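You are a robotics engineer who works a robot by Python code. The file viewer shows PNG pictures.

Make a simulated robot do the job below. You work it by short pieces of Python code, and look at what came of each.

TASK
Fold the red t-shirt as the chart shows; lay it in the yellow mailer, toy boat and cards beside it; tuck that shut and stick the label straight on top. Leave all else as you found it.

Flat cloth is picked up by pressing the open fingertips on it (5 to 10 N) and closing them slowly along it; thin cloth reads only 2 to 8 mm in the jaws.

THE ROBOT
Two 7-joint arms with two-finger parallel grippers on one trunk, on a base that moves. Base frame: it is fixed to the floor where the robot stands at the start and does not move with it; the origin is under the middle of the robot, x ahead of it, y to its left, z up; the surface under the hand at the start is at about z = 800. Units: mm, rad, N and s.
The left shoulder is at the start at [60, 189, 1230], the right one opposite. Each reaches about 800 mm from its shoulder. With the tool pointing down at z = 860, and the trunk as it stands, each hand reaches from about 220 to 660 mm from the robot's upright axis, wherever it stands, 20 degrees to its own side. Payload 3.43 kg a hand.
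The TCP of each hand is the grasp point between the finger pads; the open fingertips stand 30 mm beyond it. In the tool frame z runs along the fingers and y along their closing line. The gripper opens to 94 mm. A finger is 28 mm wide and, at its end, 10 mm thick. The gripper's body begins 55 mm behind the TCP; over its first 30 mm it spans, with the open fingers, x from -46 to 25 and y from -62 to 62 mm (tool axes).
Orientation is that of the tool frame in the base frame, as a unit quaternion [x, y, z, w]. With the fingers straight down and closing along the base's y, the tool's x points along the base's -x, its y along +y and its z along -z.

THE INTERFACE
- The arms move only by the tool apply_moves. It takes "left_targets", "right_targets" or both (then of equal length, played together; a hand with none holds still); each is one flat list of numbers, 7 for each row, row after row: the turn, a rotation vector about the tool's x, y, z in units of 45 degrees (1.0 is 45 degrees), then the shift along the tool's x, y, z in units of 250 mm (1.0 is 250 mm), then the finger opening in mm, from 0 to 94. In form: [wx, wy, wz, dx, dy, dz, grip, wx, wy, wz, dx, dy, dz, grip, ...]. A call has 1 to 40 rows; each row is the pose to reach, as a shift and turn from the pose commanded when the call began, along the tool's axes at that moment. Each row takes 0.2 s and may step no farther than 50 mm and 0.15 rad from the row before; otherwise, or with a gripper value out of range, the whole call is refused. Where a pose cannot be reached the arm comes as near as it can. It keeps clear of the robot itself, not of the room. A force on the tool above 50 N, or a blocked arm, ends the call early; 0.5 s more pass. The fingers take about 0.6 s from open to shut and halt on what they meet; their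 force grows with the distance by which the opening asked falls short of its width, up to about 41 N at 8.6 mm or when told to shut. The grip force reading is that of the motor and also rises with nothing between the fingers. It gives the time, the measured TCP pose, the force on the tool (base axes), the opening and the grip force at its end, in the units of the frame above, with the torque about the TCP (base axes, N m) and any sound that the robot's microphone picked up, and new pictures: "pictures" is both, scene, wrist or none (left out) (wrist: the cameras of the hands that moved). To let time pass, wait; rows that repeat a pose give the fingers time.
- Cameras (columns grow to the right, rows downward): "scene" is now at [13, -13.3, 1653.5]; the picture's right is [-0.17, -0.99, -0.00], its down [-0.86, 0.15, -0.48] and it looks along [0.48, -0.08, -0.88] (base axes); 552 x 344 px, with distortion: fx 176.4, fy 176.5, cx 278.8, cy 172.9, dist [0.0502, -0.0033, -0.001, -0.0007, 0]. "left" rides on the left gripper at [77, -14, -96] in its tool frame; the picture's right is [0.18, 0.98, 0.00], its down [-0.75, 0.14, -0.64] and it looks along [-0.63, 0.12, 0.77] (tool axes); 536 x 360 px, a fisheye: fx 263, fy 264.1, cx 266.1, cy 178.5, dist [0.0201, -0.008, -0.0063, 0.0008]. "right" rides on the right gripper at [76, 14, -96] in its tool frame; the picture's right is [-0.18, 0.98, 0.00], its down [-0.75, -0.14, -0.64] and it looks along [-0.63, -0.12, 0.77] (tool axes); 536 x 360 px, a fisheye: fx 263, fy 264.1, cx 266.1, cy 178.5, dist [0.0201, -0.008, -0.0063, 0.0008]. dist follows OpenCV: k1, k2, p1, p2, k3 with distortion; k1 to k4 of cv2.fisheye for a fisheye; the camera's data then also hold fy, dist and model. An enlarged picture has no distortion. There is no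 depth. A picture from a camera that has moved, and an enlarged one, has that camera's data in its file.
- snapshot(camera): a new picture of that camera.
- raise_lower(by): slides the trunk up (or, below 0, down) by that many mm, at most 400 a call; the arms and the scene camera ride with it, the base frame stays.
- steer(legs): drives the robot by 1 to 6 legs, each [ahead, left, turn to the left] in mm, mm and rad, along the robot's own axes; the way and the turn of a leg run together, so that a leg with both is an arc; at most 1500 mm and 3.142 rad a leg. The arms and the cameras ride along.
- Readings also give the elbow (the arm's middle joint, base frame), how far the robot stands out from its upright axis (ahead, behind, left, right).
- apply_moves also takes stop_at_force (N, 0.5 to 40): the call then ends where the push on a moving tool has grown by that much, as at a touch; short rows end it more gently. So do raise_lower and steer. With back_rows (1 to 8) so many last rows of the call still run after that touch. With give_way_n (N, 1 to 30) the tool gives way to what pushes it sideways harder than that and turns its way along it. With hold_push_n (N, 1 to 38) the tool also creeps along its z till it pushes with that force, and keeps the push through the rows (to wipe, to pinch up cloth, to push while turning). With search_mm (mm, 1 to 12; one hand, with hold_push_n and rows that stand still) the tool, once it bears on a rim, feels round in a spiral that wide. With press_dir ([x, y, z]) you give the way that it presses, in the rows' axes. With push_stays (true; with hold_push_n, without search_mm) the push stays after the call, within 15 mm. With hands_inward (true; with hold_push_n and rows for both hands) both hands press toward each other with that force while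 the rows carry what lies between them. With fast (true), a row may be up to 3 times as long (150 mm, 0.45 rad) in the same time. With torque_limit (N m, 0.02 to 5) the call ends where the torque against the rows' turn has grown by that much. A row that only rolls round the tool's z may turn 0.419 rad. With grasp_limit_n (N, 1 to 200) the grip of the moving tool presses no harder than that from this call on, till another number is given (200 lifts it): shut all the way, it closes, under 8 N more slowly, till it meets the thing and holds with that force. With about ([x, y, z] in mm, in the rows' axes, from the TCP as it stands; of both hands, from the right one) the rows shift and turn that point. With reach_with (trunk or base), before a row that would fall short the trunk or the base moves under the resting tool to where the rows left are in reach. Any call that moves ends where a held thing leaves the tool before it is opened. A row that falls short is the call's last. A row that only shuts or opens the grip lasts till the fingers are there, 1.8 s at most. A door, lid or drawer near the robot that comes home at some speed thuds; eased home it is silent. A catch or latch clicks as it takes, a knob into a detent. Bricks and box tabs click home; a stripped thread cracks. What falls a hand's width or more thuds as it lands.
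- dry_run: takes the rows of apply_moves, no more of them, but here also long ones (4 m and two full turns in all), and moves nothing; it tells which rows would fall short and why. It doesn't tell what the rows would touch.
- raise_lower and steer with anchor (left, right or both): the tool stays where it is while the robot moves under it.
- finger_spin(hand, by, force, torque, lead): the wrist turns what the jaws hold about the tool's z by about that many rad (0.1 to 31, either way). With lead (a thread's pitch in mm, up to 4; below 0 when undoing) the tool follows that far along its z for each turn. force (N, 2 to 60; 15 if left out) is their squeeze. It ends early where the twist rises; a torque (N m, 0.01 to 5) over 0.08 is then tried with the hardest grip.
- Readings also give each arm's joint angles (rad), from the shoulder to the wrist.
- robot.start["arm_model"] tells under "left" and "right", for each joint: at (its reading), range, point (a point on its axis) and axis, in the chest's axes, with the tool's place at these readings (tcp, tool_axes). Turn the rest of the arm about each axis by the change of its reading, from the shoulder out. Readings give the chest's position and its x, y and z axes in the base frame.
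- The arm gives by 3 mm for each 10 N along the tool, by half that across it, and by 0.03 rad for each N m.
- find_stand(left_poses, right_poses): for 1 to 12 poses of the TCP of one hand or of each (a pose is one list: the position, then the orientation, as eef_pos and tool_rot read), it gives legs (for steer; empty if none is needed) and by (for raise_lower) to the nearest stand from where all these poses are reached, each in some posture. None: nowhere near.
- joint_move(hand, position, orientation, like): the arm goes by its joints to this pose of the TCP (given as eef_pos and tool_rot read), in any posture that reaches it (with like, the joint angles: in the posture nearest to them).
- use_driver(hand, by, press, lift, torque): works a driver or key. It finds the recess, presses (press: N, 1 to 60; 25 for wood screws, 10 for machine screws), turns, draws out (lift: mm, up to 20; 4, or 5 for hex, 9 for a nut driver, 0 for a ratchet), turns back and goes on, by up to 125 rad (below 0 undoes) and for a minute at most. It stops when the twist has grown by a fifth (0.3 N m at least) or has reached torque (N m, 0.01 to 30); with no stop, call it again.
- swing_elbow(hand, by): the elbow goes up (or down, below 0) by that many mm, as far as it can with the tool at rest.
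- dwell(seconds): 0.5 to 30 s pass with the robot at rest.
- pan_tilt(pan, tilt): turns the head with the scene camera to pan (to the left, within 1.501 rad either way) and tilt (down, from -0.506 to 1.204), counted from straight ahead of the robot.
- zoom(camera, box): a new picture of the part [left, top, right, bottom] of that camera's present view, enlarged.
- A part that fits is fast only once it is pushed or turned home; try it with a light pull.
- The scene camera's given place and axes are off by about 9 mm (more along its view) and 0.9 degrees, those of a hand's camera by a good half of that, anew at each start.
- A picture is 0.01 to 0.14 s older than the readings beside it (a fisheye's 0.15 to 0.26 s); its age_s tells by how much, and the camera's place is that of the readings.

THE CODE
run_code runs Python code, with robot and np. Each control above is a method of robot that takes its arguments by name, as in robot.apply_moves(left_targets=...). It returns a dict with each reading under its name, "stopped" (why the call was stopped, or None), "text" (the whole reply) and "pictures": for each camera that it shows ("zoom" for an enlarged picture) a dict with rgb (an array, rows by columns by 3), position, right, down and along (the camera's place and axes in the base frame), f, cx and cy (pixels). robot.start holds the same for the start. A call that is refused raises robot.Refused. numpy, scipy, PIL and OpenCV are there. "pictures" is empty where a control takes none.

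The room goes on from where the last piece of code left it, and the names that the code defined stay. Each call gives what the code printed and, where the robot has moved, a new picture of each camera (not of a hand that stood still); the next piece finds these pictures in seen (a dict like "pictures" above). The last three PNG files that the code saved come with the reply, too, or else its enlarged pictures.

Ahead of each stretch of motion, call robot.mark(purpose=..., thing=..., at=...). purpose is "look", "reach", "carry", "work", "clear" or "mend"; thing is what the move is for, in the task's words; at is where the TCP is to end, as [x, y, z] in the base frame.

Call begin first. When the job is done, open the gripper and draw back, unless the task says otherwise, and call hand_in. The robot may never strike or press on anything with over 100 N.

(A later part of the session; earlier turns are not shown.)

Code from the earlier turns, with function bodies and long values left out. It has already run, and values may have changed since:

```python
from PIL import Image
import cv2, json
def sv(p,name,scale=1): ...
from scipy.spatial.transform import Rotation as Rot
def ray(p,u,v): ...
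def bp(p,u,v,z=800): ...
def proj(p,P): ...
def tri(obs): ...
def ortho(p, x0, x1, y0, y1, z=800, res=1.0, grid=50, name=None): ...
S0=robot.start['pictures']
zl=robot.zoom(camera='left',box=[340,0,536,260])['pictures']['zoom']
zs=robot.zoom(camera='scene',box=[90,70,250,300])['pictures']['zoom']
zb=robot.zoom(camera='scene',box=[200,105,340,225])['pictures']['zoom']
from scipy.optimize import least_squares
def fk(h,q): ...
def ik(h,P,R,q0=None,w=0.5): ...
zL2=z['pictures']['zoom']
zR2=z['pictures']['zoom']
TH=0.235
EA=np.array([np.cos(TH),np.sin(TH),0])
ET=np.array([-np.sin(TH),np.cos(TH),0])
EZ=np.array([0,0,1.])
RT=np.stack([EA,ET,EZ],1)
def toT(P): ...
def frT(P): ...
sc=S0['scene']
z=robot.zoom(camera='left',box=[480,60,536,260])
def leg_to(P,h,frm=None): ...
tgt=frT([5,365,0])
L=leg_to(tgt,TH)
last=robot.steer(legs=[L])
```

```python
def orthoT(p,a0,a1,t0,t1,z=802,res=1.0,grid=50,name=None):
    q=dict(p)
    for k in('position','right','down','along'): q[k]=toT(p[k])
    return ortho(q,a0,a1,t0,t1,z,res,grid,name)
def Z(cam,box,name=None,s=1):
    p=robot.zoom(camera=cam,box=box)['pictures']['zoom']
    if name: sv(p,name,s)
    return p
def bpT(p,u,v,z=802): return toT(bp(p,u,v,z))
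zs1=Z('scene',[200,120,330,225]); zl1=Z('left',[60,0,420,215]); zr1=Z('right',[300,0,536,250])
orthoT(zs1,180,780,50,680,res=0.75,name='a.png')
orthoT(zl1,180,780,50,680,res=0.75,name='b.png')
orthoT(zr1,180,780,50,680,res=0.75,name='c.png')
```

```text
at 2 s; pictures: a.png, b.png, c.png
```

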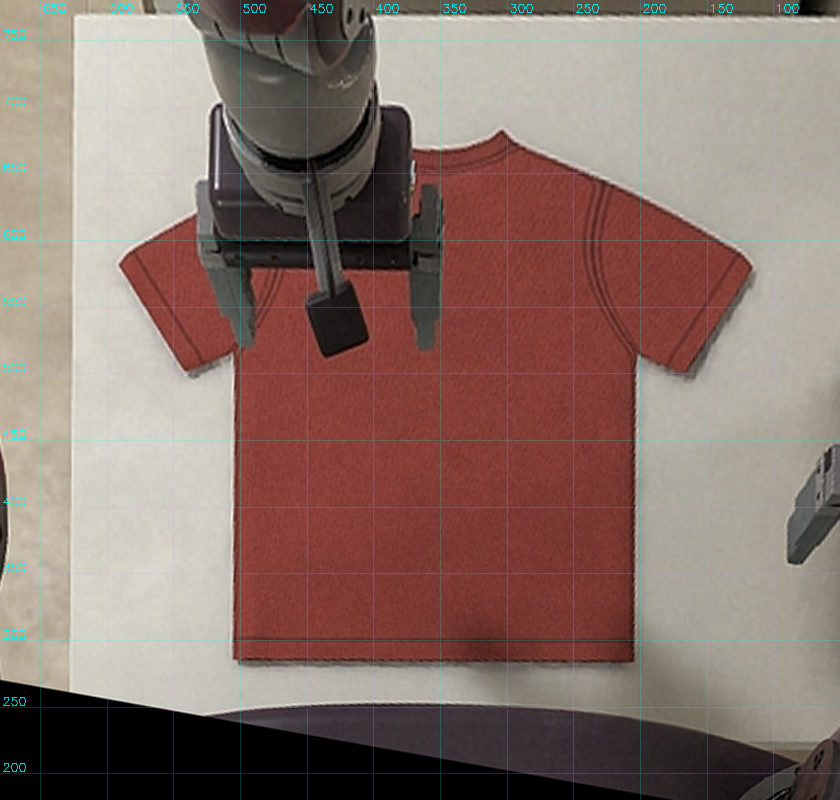

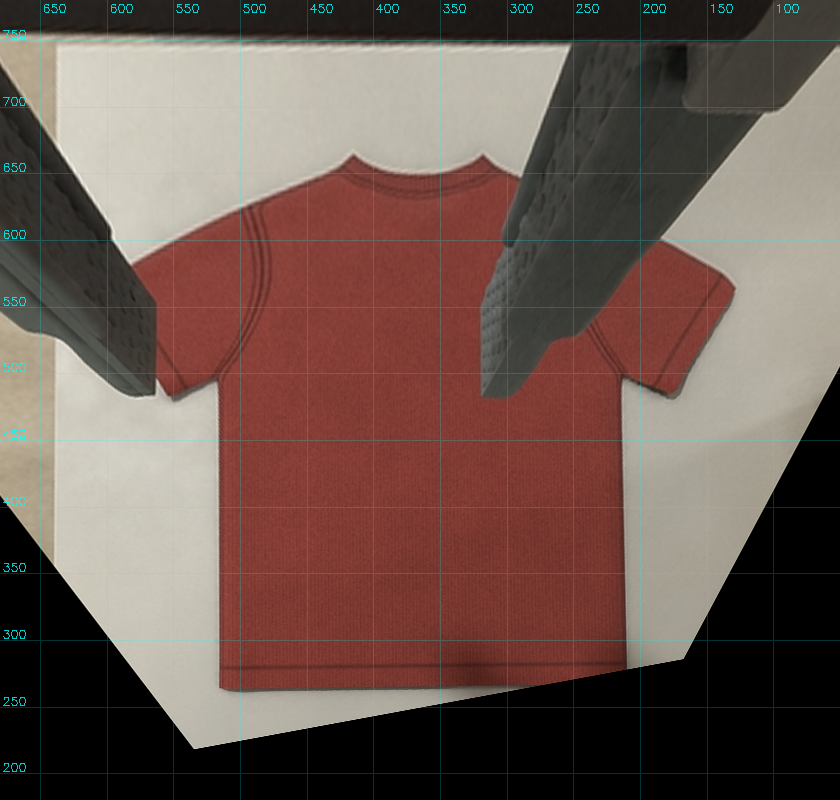

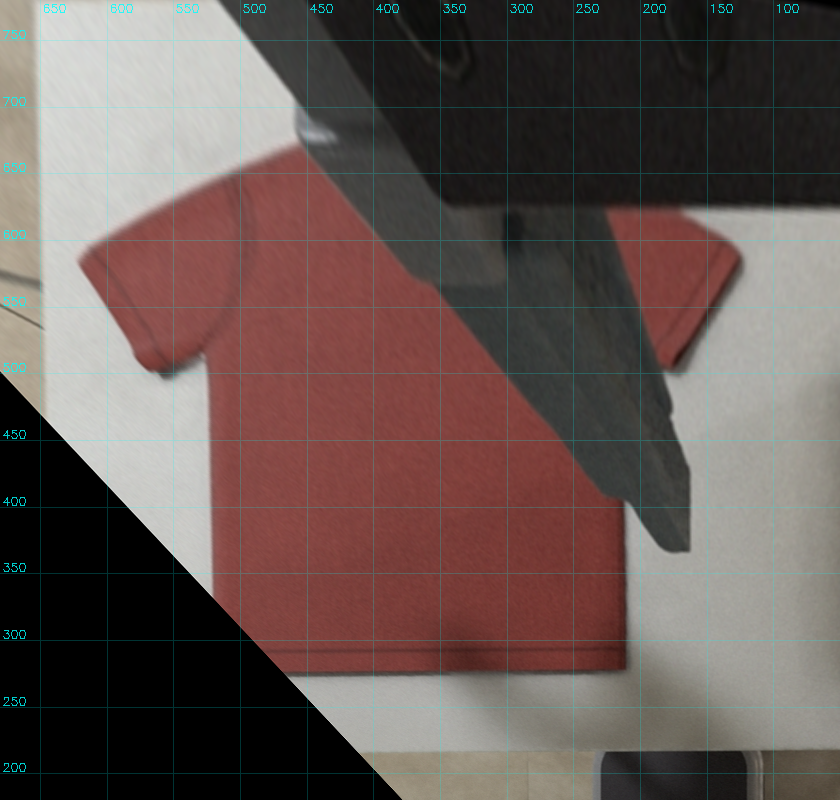

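```python
def pose(h,r=None):
    r=last if r is None else r
    return np.array(r[h+'_eef_pos'],float),Rot.from_quat(r[h+'_tool_rot']).as_matrix()
def draw(p,pts,name,s=2,lines=False):
    im=cv2.resize(p['rgb'].astype(np.uint8),None,fx=s,fy=s,interpolation=cv2.INTER_CUBIC)
    uv=(proj(p,pts)+0.5)*s-0.5
    for u,v in uv:
        if abs(u)<1e4 and abs(v)<1e4: cv2.circle(im,(int(round(u)),int(round(v))),3,(0,255,0),1)
    Image.fromarray(im).save(name); return uv
def fingerpts(h,r=None):
    r=last if r is None else r
    P,R=pose(h,r); w=r[h+'_grip_width']/2
    return np.array([P+R@np.array([x,s*(w+dy),z]) for s in(-1,1) for x,dy,z in[(14,0,30),(-14,0,30),(14,10,30),(14,0,0),(-14,0,0)]])
zfl=Z('left',[120,85,410,260]); zfr=Z('right',[110,90,450,270]); zfs=Z('scene',[222,140,272,182])
draw(zfl,fingerpts('left'),'a.png'); draw(zfr,fingerpts('right'),'b.png'); draw(zfs,fingerpts('left'),'c.png')
```

```text
at 2 s; pictures: a.png, b.png, c.png
```

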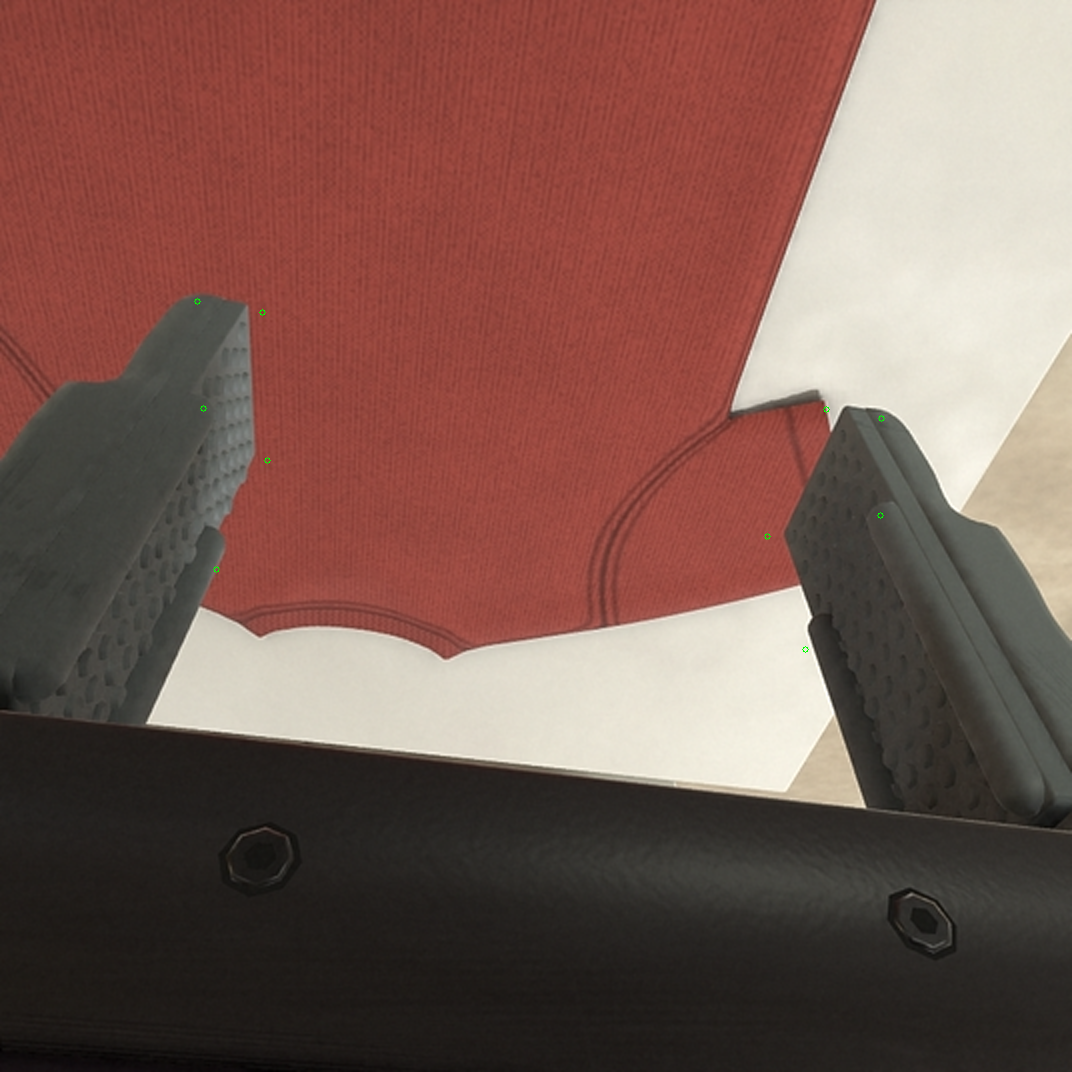

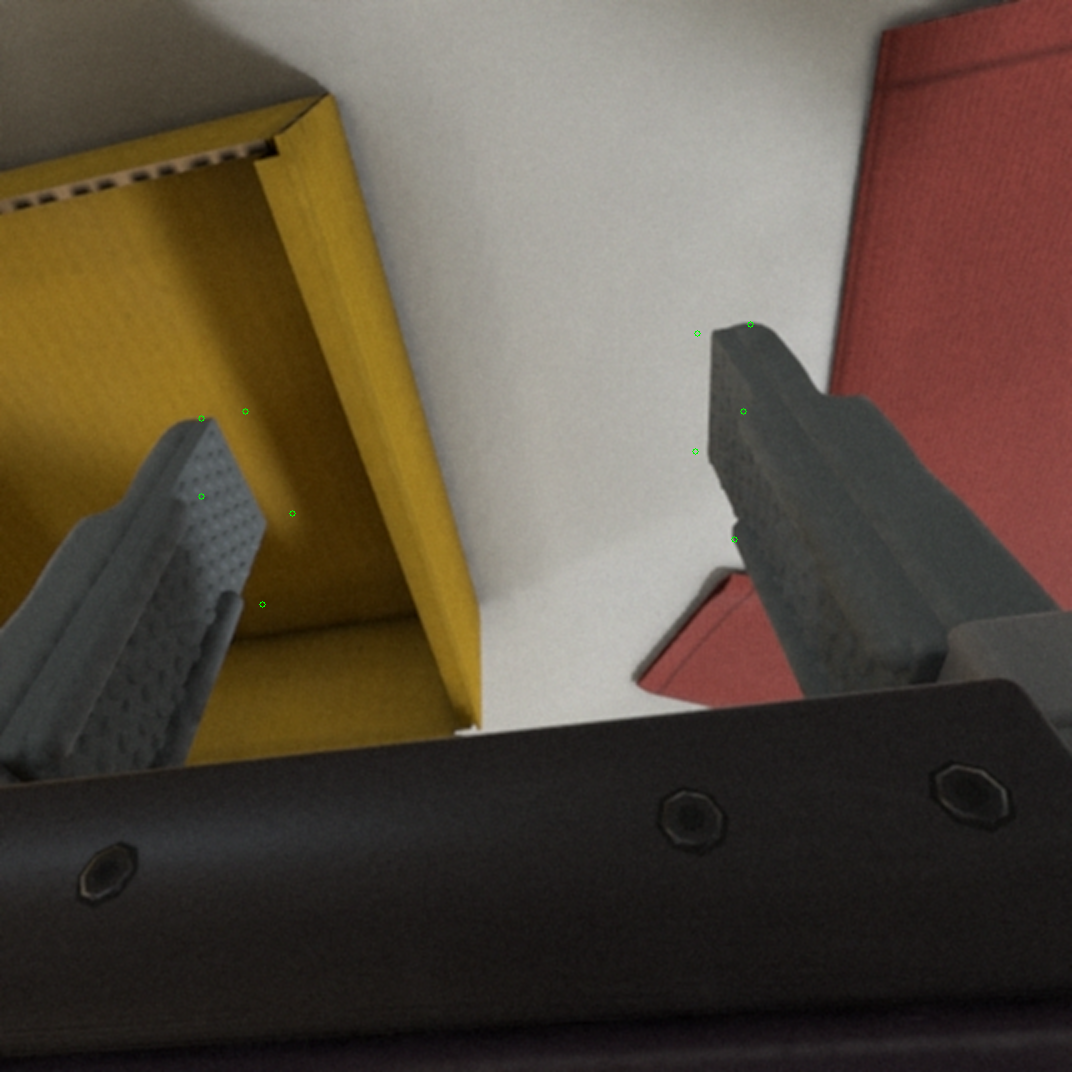

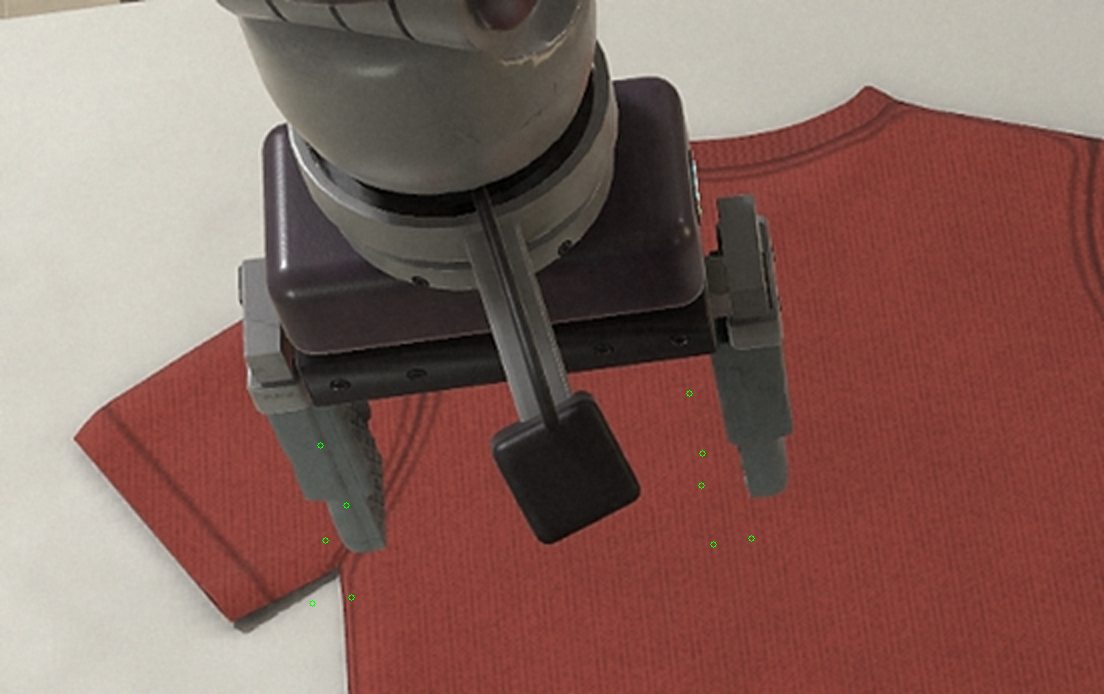

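```python
OBS=[]  # (cam, pos, Rcam(cols right,down,along), dir_cam, key or fixed point, sigma_rad, sig_mm)
def camR(p):
    M=np.stack([p['right'],p['down'],p['along']],1); U,_,Vt=np.linalg.svd(M); return U@Vt
def addo(cam,p,u,v,key,s=1,sig=0.003,mm=1.5):
    u=(u+.5)/s-.5; v=(v+.5)/s-.5
    OBS.append((cam,np.array(p['position']),camR(p),camR(p).T@ray(p,u,v),key,sig,mm))
def addg(cam,p,col,row,key,a1=780,t1=680,res=.75,z=802,sig=0.003,mm=1.5):
    d=frT([a1-row*res,t1-col*res,z])-p['position']; d/=np.linalg.norm(d)
    OBS.append((cam,np.array(p['position']),camR(p),camR(p).T@d,key,sig,mm))
for k,c in dict(hemL=(234,659),hemR=(634,661),apR=(636,354),cRh=(752,267),cRl=(686,374),colR=(502,130),cLh=(119,264),cLl=(189,373),tBL=(75,15)).items(): addg('scene',zs1,*c,k,sig=.0015)
for k,c in dict(hemL=(220,688),apL=(220,377),apR=(622,376),cRh=(735,288),cRl=(676,398),colR=(483,155),colL=(353,155),cLl=(172,398)).items(): addg('left',zl1,*c,k)
for k,c in dict(hemR=(626,669),cRh=(742,260),cLh=(79,260),apL=(206,354)).items(): addg('right',zr1,*c,k)
for k,c in dict(hemR=(366,153),apR=(257,386),colR=(272,450),colL=(322,448),tBL=(392,471)).items(): addo('left',zl,*c,k,mm=2.5)
for k,c in dict(hemR=(303,241),hemL=(198,284),cRh=(309,153),tBL=(155,160)).items(): addo('scene',zs,*c,k,mm=2.5)
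addo('left',zL2,511,83,'bFL',1.5,mm=2.5); addo('scene',zb,405,630,'bFL',2,mm=2.5); addo('right',zfr,276,136,'bFL',2,mm=2.5)
addo('left',zL2,98,129,'bFR',1.5,mm=2.5); addo('scene',zb,751,494,'bFR',2,mm=2.5); addo('right',zR2,274,582,'bFR',1.5,mm=2.5)
fl=fingerpts('left'); fr=fingerpts('right')
for i,c in zip((0,1,5,6),((247,305),(254,455),(847,407),(785,537))): addo('left',zfl,*c,fl[i],2,mm=.7)
for i,c in zip((0,1,5,6),((213,419),(266,521),(712,330),(709,460))): addo('right',zfr,*c,fr[i],2,mm=.7)
addo('scene',zfs,385,547,fl[5],2,sig=.001,mm=2.5); addo('scene',zfs,750,495,fl[0],2,sig=.001,mm=2.5)
CAL={c:np.zeros(6) for c in('scene','left','right')}
FLAT=['hemL','hemR','apR','apL','cRh','cLh','colR','colL']
def BA(verbose=True,z0=(803,6)):
    keys=sorted({o[4] for o in OBS if isinstance(o[4],str)})
    X0=[]
    for k in keys:
        oo=[o for o in OBS if isinstance(o[4],str) and o[4]==k]
        A=np.zeros((3,3));b=np.zeros(3)
        for o in oo:
            d=o[2]@o[3];M=np.eye(3)-np.outer(d,d);A+=M;b+=M@o[1]
        A[2,2]+=1e-3;b[2]+=.8
        X0.append(np.linalg.solve(A,b))
    cams=['scene','left','right']
    def f(x):
        r=[]; X=x[19:].reshape(-1,3)
        for cam,pos,R,d,key,sig,mm in OBS:
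            e=x[6*cams.index(cam):][:6]; P=X[keys.index(key)] if isinstance(key,str) else key
            c=(R@Rot.from_rotvec(e[3:]/1000).as_matrix()).T@(P-pos-R@e[:3]); L=np.linalg.norm(c)
            r+=list(np.cross(c/L,d)/np.hypot(sig,mm/L))
        for i,c in enumerate(cams):
            k=1 if c=='scene' else .6
            r+=list(x[6*i:6*i+6]/(k*np.array([5,5,12,9,9,9])))
        for k in FLAT: r.append((X[keys.index(k)][2]-x[18])/1.5)
        r.append((X[keys.index('tBL')][2]-x[18]+3)/1.5); r.append((x[18]-z0[0])/z0[1])
        return np.array(r)
    s=least_squares(f,np.r_[np.zeros(18),803,np.ravel(X0)],loss='soft_l1')
    for i,c in enumerate(cams): CAL[c]=s.x[6*i:6*i+6]
    X=dict(zip(keys,s.x[19:].reshape(-1,3)))
    if verbose:
        print({c:CAL[c].round(1) for c in cams},'z',s.x[18].round(1))
        print({k:toT(v).round(0).tolist() for k,v in X.items()})
        print(np.linalg.norm(s.fun[:3*len(OBS)].reshape(-1,3),axis=1).round(1))
    return X
PT=BA()
def fix(p,cam):
    q=dict(p); R=camR(p); e=CAL[cam]; R2=R@Rot.from_rotvec(e[3:]/1000).as_matrix()
    q['position']=np.array(p['position'])+R@e[:3]; q['right'],q['down'],q['along']=R2.T; q['raw']=p; q['cam']=cam
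    return q
```

```text
{'scene': array([ -3.7,   4.2,  -1.1,  -7.1,  -4.6, -14. ]), 'left': array([  0.5,  -2.1,   8.6, -10.8,  -7.6,  -5.8]), 'right': array([ 0.8, -1.3, 12.2, 13.8,  8.3, -6.4])} z 800.5
{'apL': [502.0, 512.0, 801.0], 'apR': [505.0, 214.0, 801.0], 'bFL': [263.0, 45.0, 881.0], 'bFR': [263.0, -250.0, 872.0], 'cLh': [567.0, 601.0, 801.0], 'cLl': [487.0, 548.0, 798.0], 'cRh': [572.0, 127.0, 800.0], 'cRl': [486.0, 178.0, 806.0], 'colL': [665.0, 414.0, 801.0], 'colR': [669.0, 317.0, 800.0], 'hemL': [273.0, 511.0, 801.0], 'hemR': [277.0, 210.0, 800.0], 'tBL': [753.0, 637.0, 797.0]}
[0.1 0.9 0.1 0.5 0.7 0.3 0.4 0.1 0.3 0.1 0.2 0.5 0.6 0.5 0.2 0.9 0.1 2.
 0.5 0.6 0.2 1.4 1.1 1.  1.  0.2 0.4 0.2 0.7 0.4 0.2 0.7 0.6 1.  0.2 0.9
 1.2 0.2 0.7 0.3 1.2 1.1 0.8 1.3 0.5 1.1]
at 2 s; pictures: none, as the robot has not moved
```

```python
def Z(cam,box,name=None,s=1):
    p=fix(robot.zoom(camera=cam,box=box)['pictures']['zoom'],cam)
    if name: sv(p,name,s)
    return p
zw=Z('scene',[290,100,380,210],'a.png',2)
zw2=Z('left',[0,0,120,300],'b.png',1.5)
zw3=Z('scene',[205,0,335,130],'c.png',2)
```

```text
at 2 s; pictures: a.png, b.png, c.png
```

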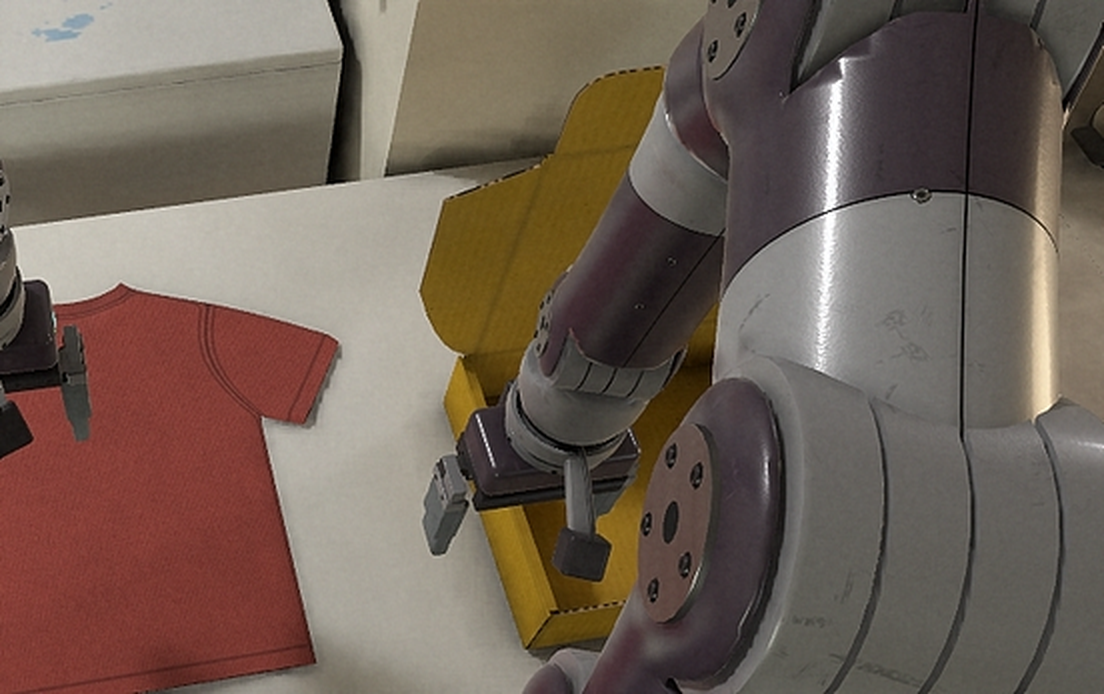

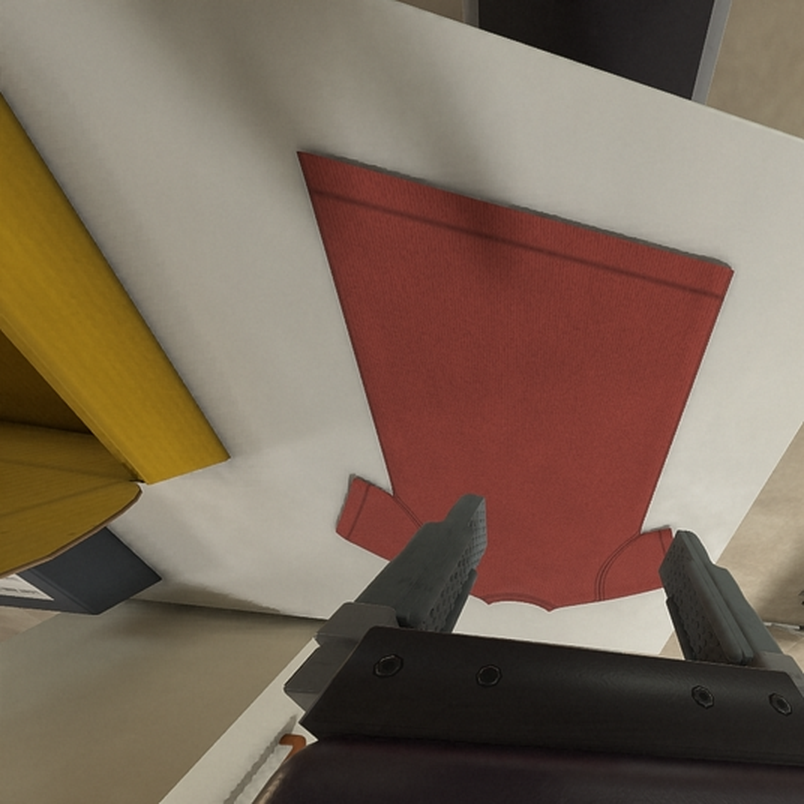

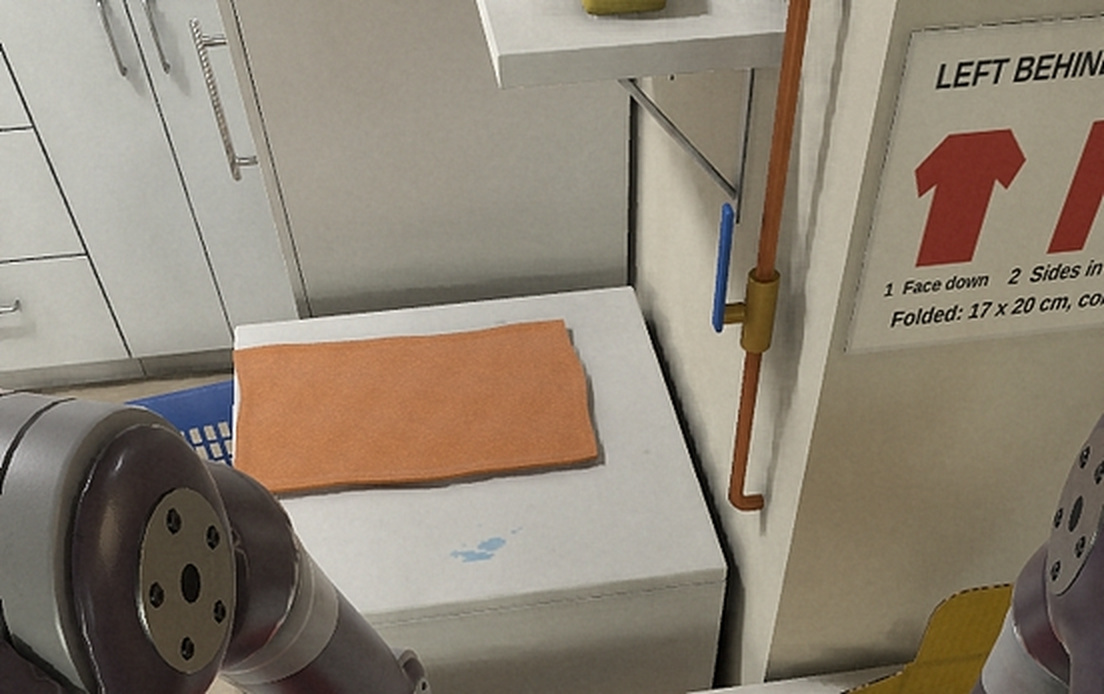

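```python
zlab=Z('left',[0,170,30,215],'a.png',1.5)
def T2(*obs):
    X,e=tri([(p,(u+.5)/s-.5,(v+.5)/s-.5) for p,u,v,s in obs]); return toT(X).round(0),e
zbf=fix(zb,'scene')
print('wing tip',T2((zbf,182,273,2),(zw,444,199,2)))
print('wing mid',T2((zbf,228,352,2),(zw,420,290,2)))
print('wing root',T2((zbf,258,222,2),(zw,541,162,2)))
print('hinge L',T2((zbf,325,388,2),(zw,460,356,2),(zw2,145,483,1.5)))
print('flap top',T2((zbf,255,156,2),(zw,605,72,2)))
print('box rear bottom',bpT(zw2,230/1.5,459/1.5,799),'block',bpT(zw2,163/1.5,579/1.5,799))
```

```text
wing tip (array([ 499.,  100., 1067.]), [0.9, 0.9])
wing mid (array([494., 101., 970.]), [2.1, 2.1])
wing root (array([ 499.,   39., 1093.]), [0.3, 0.3])
hinge L (array([495.,  48., 870.]), [0.9, 1.0, 0.5])
flap top (array([ 490.,   22., 1168.]), [5.2, 5.2])
box rear bottom [494.83179977  50.67301757 799.        ] block [ 704.42865628 -155.86633248  799.        ]
at 2 s; pictures: a.png
```

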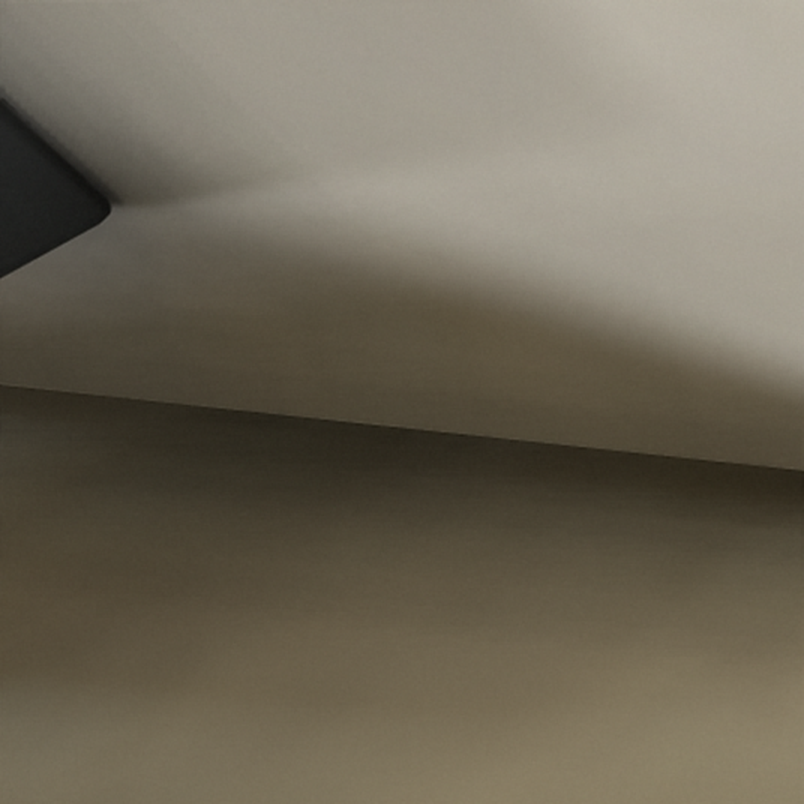

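```python
from scipy.spatial.transform import Slerp
from scipy.interpolate import CubicSpline, PchipInterpolator
R_DOWN=np.diag([-1.,1,-1])
def rz(d): return Rot.from_euler('z',d,degrees=True).as_matrix()
def rax(ax,d):
    ax=np.array(ax,float); return Rot.from_rotvec(ax/np.linalg.norm(ax)*np.radians(d)).as_matrix()
def ori(yaw=0,lean=0,toward=(0,1)):
    "table frame; the wrist leans by 'lean' deg toward the given direction"
    R=rz(yaw)@R_DOWN
    if lean: R=rax(np.cross([0,0,1],[toward[0],toward[1],0]),lean)@R
    return R
def poseT(h,r=None):
    P,R=pose(h,r); return toT(P),RT.T@R
def tip2tcp(tip,R): return np.array(tip,float)-30*R[:,2]
GRIP={'left':94.,'right':94.}
def dense(h,wps,start=None):
    P0,R0=poseT(h) if start is None else start[:2]
    g0=GRIP[h] if start is None else start[2]
    Ps=[P0]+[np.array(w[0],float) for w in wps]; Rs=[R0]+[w[1] for w in wps]; gs=[g0]+[w[2] for w in wps]
    rv=[Rot.from_matrix(R@R0.T).as_rotvec() for R in Rs]
    d=[max(np.linalg.norm(Ps[i+1]-Ps[i]),330*Rot.from_matrix(Rs[i+1]@Rs[i].T).magnitude(),abs(gs[i+1]-gs[i])*.5,1e-3) for i in range(len(wps))]
    s=np.r_[0,np.cumsum(d)]
    fP=PchipInterpolator(s,np.array(Ps)); fR=PchipInterpolator(s,np.array(rv))
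    return (lambda u:(fP(u*s[-1]),Rot.from_rotvec(fR(u*s[-1])).as_matrix()@R0,float(np.interp(u*s[-1],s,gs)))),s[-1]
def ease(n,k=0.25):
    x=(np.arange(n)+.5)/n; v=np.minimum(1,np.minimum(x,1-x)/k+.15); c=np.cumsum(v); return c/c[-1]
def plan(speed=36,n=None,**hands):
    F={h:dense(h,w) for h,w in hands.items()}
    if n is None: n=max(2,int(np.ceil(max(f[1] for f in F.values())/speed*1.25)))
    while True:
        out={h:[f[0](u) for u in ease(n)] for h,f in F.items()}; ok=True
        for h,tr in out.items():
            p,R=poseT(h)
            for P2,R2,g in tr:
                if np.linalg.norm(P2-p)>48 or Rot.from_matrix(R2@R.T).magnitude()>.143: ok=False
                p,R=P2,R2
        if ok: return out
        n+=1
def rows(h,tr,ref=None):
    P0,R0=poseT(h) if ref is None else ref; o=[]
    for P,R,g in tr:
        o+=list(Rot.from_matrix(R0.T@R).as_rotvec()/(np.pi/4))+list(R0.T@(np.array(P)-P0)/250)+[float(np.clip(g,0,94))]
    return [float(x) for x in o]
def status(r=None):
    r=last if r is None else r
    for h in('left','right'):
        P,R=poseT(h,r); print(h,'tcp',P.round(1),'tip',(P+30*R[:,2]).round(1),'z',R[:,2].round(2),'F',toT(r[h+'_ft_force']).round(1),'w',r[h+'_grip_width'],'gf',r[h+'_gripper_force'])
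    print('stopped',r['stopped'],'t',r['time'],'chest',toT(r['chest position']).round(0))
    ex=[l for l in r['text'].split('\n') if not l.startswith(('left_','right_','time','trunk','robot x','stands','chest','head'))]
    if ex: print(ex)
def run(trs,quiet=False,ref={},**kw):
    global last
    a={h+'_targets':rows(h,tr,ref.get(h)) for h,tr in trs.items()}
    last=robot.apply_moves(**a,**kw)
    for h,tr in trs.items(): GRIP[h]=tr[-1][2]
    if not quiet: status()
    return last
def dry(trs):
    r=robot.dry_run(**{h+'_targets':rows(h,tr) for h,tr in trs.items()}); print('dry',len(list(trs.values())[0]),r['text'])
def mark(purpose,thing,atT): robot.mark(purpose=purpose,thing=thing,at=[float(x) for x in frT(atT)])
def boxd(X,lo,hi): return np.linalg.norm(np.maximum(0,np.maximum(np.array(lo)-X,X-np.array(hi))),axis=1)
def segd(X,a,b):
    d=b-a; s=np.clip((X-a)@d/(d@d),0,1); return np.linalg.norm(X-a-s[:,None]*d,axis=1)
def chestT():
    return toT(last['chest position']),RT.T@np.array(last['chest axes']).T
def hand_clear(h,P,R,g,X,q=None,parts=False):
    L=(X-P)@R; w=g/2; cy=-14 if h=='left' else 14
    d=dict(f1=boxd(L,[-14,w,0],[14,w+10,30]),f2=boxd(L,[-14,-w-10,0],[14,-w,30]),f1b=boxd(L,[-16,w,-55],[16,w+16,5]),f2b=boxd(L,[-16,-w-16,-55],[16,-w,5]),
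      body=boxd(L,[-46,-max(52,w+16),-115],[27,max(52,w+16),-55]),cam=boxd(L,[55,cy-20,-130],[100,cy+20,-85]),wrist=segd(L,np.array([0,0,-140.]),np.array([0,0,-205.]))-48)
    if q is not None:
        C,Rc=chestT(); pts=fk(h,q)[2]@Rc.T+C
        d['fore']=segd(X,pts[5],pts[3])-50
    m={k:v.min() for k,v in d.items()}
    if parts: return m
    k=min(m,key=m.get); return round(m[k]),k
def check(trs,X,every=1):
    C,Rc=chestT()
    for h,tr in trs.items():
        q=np.array(last[h+'_joint angles']); o=[]
        for P,R,g in tr[every-1::every]:
            q,e,er=ik(h,Rc.T@(P-C),Rc.T@R,q)
            o.append(hand_clear(h,P,R,g,X,q)+(('short',round(e)) if e>3 else ()))
        print(h,o,'q',q.round(2))
def gridpts(a,t,z,s=8):
    f=lambda r:np.linspace(r[0],r[1],max(1,int(abs(r[1]-r[0])/s)+1)) if hasattr(r,'__len__') else np.array([r])
    return np.stack(np.meshgrid(f(a),f(t),f(z)),-1).reshape(-1,3)
BOX0=np.vstack([gridpts(497,(-305,102),(890,1090)),gridpts(497,(-245,40),(800,1170)),gridpts((263,497),50,(800,878)),gridpts((263,497),-250,(800,878)),gridpts(263,(-250,50),(800,878))])
mR=np.array([.51,.86,0]); cuffR=np.array([525,155,0.])
Rr=ori(-30.7); Rl=ori(30.7)
hovR=cuffR+28*mR+[0,0,858]
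trs=plan(right=[([400,175,950],ori(-12),70),([505,182,905],Rr,42),(hovR,Rr,40)],left=[([410,690,1000],Rl,40)])
check(trs,BOX0); dry(trs)
```

```text
right [(55, 'f2'), (54, 'f2'), (66, 'f2'), (81, 'body'), (61, 'body'), (38, 'body'), (16, 'body'), (17, 'body'), (28, 'body'), (29, 'fore'), (28, 'fore')] q [-0.03  1.09  0.46  1.02 -0.    0.57  0.56]
left [(268, 'body'), (293, 'body'), (328, 'body'), (362, 'body'), (393, 'body'), (421, 'body'), (449, 'body'), (477, 'body'), (506, 'body'), (523, 'cam'), (531, 'cam')] q [0.4  0.53 0.38 1.79 0.   0.43 0.13]
dry 11 every row is in reach
at 2 s; pictures: scene
```

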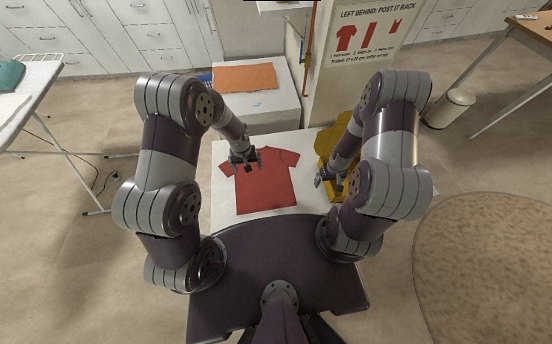

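```python
trs=plan(right=[([400,185,950],ori(-12),65),([500,198,905],Rr,42),(hovR,Rr,40)],left=[([410,690,1000],Rl,40)])
check(trs,BOX0)
mark('reach','red t-shirt, right sleeve',hovR)
run(trs)
z1=Z('right',[150,40,400,240]); sv(z1,'a.png',1.5)
def ovl(p,h,a0,a1,t0,t1,name,z=801,res=.4,grid=25):
    im=orthoT(p,a0,a1,t0,t1,z=z,res=res,grid=grid)
    for hh in ([h] if isinstance(h,str) else h):
        P,R=poseT(hh); w=last[hh+'_grip_width']/2
        for s in(-1,1):
            c=np.array([P+R@np.array([x,s*(w+dy),30]) for x,dy in[(14,0),(-14,0),(-14,10),(14,10)]])
            cv2.polylines(im,[np.stack([(t1-c[:,1])/res,(a1-c[:,0])/res],1).round().astype(np.int32)],True,(0,255,0),1)
    Image.fromarray(im).save(name)
ovl(z1,'right',420,680,60,330,'b.png')
```

```text
right [(55, 'f2'), (55, 'f2'), (70, 'f2'), (84, 'body'), (66, 'body'), (47, 'body'), (30, 'body'), (30, 'body'), (38, 'body'), (33, 'fore'), (28, 'fore')] q [-0.03  1.09  0.46  1.02 -0.    0.57  0.56]
left [(268, 'body'), (293, 'body'), (328, 'body'), (362, 'body'), (393, 'body'), (421, 'body'), (449, 'body'), (477, 'body'), (506, 'body'), (523, 'cam'), (531, 'cam')] q [0.4  0.53 0.38 1.79 0.   0.43 0.13]
left tcp [ 408.8  692.2 1000.1] tip [408.8 692.2 970.1] z [ 0. -0. -1.] F [ 0.1 -0.1 -0.1] w 39.1 gf 0.1
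right tcp [538.6 181.3 859.7] tip [538.6 181.3 829.7] z [ 0.  0. -1.] F [-0.2 -0.1  0.4] w 39.9 gf 0.0
stopped None t 6.0 chest [   8.  360. 1230.]
["left joints allow a turn about the tool's z of: [3.142, -2.793]", "right joints allow a turn about the tool's z of: [2.443, -3.491]"]
at 6 s; pictures: scene, right, left, a.png, b.png
```

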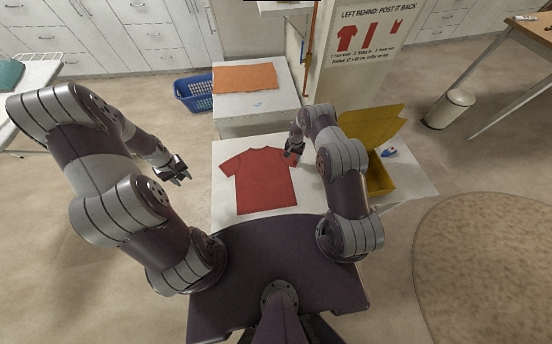

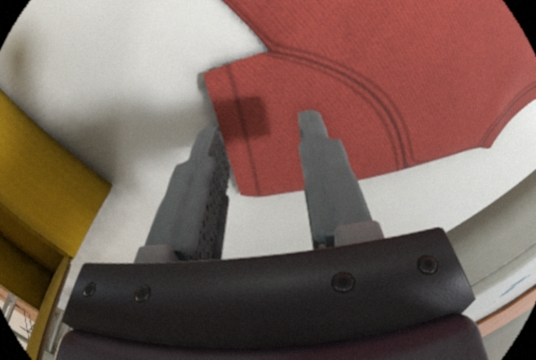

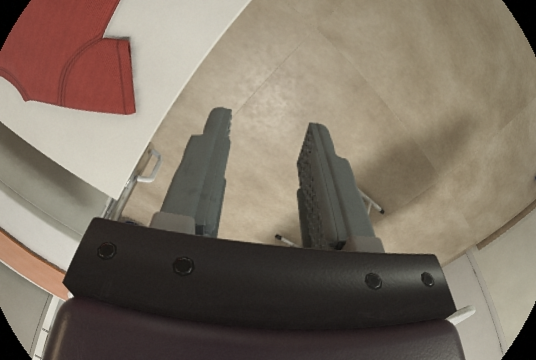

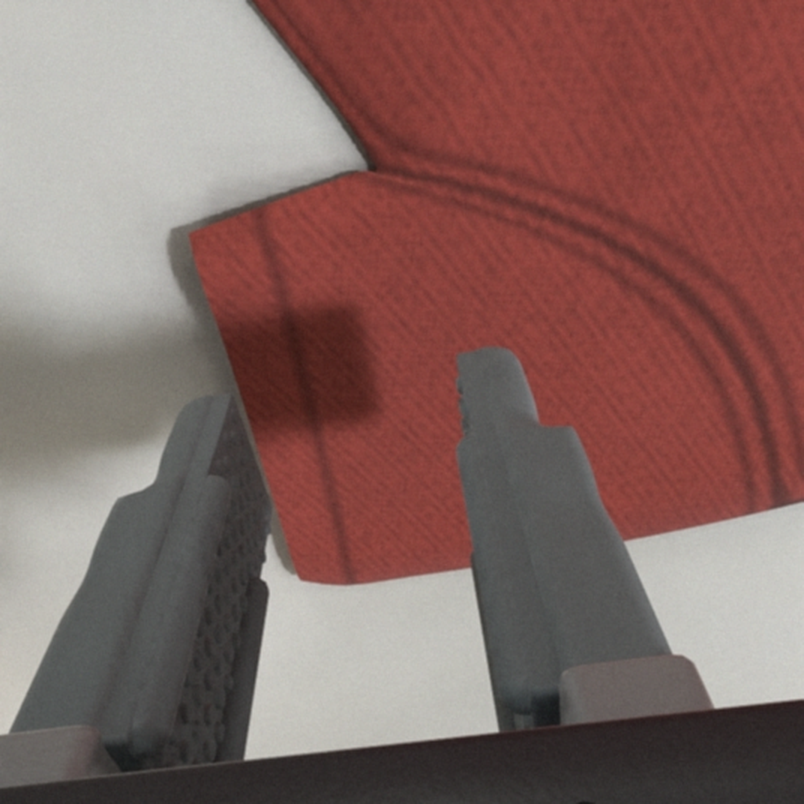

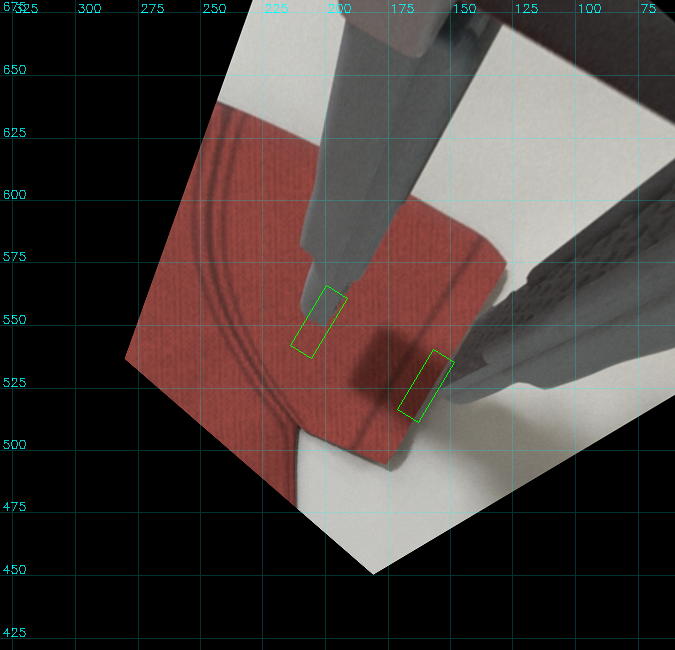

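```python
P0=np.array([540.5,183,837.5])
mark('reach','red t-shirt, right sleeve',[550,199,832])
run(plan(n=3,right=[(P0,Rr,40)]),quiet=True)
P,R=poseT('right')
tr=[(P,R,40)]*5+[(P+mR*(40-g)/2,R,g) for g in(36,32,28,24,20,16,12)]+[(P+mR*17,R,0)]*3
run({'right':tr},hold_push_n=7)
z1=Z('right',[170,60,370,220],'a.png',1.5)
z2=Z('left',[0,0,160,140],'b.png',1.5)
z3=Z('scene',[250,125,320,185],'c.png',1.5)
```

```text
left tcp [ 408.7  692.4 1000.1] tip [408.8 692.3 970.1] z [ 0. -0. -1.] F [ 0.1 -0.  -0.2] w 39.1 gf 0.2
right tcp [549.2 197.7 830.1] tip [549.3 197.5 800.1] z [ 0.   -0.01 -1.  ] F [-0.9 -1.7  7.5] w 4.2 gf 14.8
stopped None t 10.2 chest [   7.  360. 1230.]
["right joints allow a turn about the tool's z of: [2.269, -3.491]"]
at 10 s; pictures: scene, right, a.png, b.png, c.png
```

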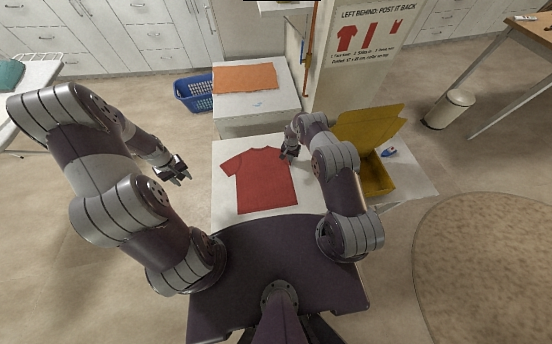

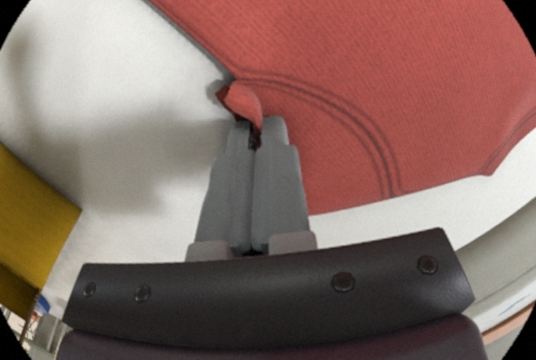

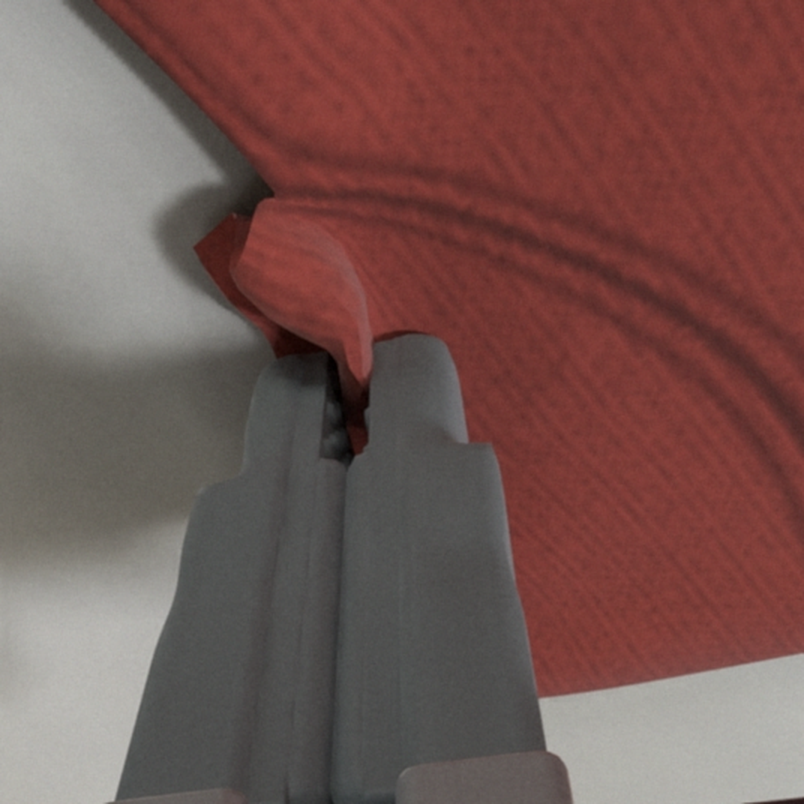

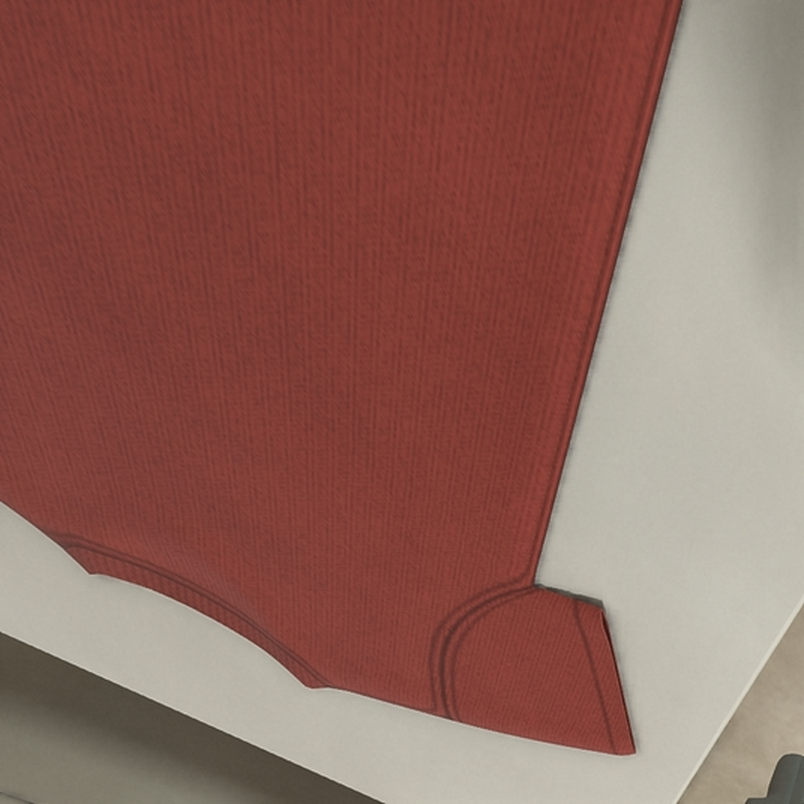

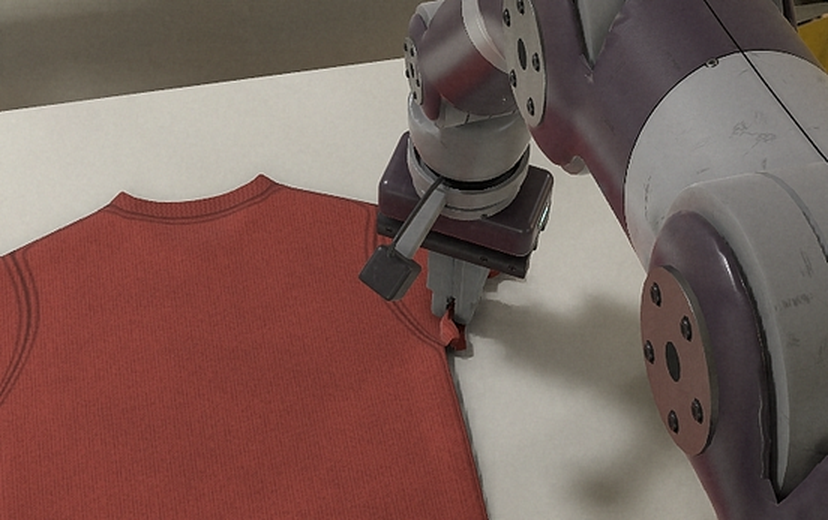

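```python
def foldpath(tip0,tip1,H,yaw0,yaw1,lean1,side,g=0,n=8,lean0=0):
    w=[]
    for s in np.linspace(0,1,n+1)[1:]:
        c=(1-np.cos(np.pi*s))/2; c=.6*c+.4*s
        tip=np.array(tip0)+(np.array(tip1)-tip0)*c; tip[2]+=H*np.sin(np.pi*s)**.9 if s<1 else 0
        yaw=yaw0+(yaw1-yaw0)*s
        R=ori(yaw,lean0+(lean1-lean0)*s,rz(yaw)@np.array([0,side,0]))
        w.append((tip2tcp(tip,R),R,g))
    return w
tipR=np.array([550,198.5,800.])
w=foldpath(tipR,[550,353,822],58,-30.7,30.7,40,1)
trs=plan(n=20,right=w); check(trs,BOX0,2); dry(trs)
mark('work','red t-shirt, right side',w[-1][0])
run(trs)
zs=Z('scene',[205,125,320,222],'a.png',1.8)
z2=Z('left',[0,0,200,140],'b.png',1.5)
z1=Z('right',[100,0,536,260],'c.png',1.5)
```

```text
right [(54, 'fore'), (77, 'fore'), (101, 'body'), (127, 'body'), (157, 'body'), (186, 'body'), (213, 'body'), (233, 'f2'), (244, 'f2'), (249, 'f2')] q [-0.65  1.67 -0.22  1.03 -0.89  0.96  0.75]
dry 20 right hand would fall short: row 16, 17, 18, 19 (row 16: joint 6 at its end (1 is at the shoulder); short by 13.0 mm and 0.07 rad; another posture of the arm reaches the last pose; with reach_with the robot looks for a place from which the rows are in reach)
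left tcp [ 408.9  692.9 1000. ] tip [408.8 692.9 970. ] z [-0. -0. -1.] F [0.  0.1 0. ] w 39.1 gf 0.1
right tcp [541.9 345.9 877.8] tip [547.2 330.9 852.4] z [ 0.17 -0.5  -0.85] F [-0.1  0.   0. ] w 4.2 gf 13.2
stopped None t 14.5 chest [   8.  361. 1231.]
['right hand out of reach, approached as far as the arm can: row 16 (row 16: joint 6 at its end (1 is at the shoulder); short by 13.0 mm and 0.07 rad)', "right joints allow a turn about the tool's z of: [2.269, -3.665]"]
at 15 s; pictures: scene, right, a.png, b.png, c.png
```

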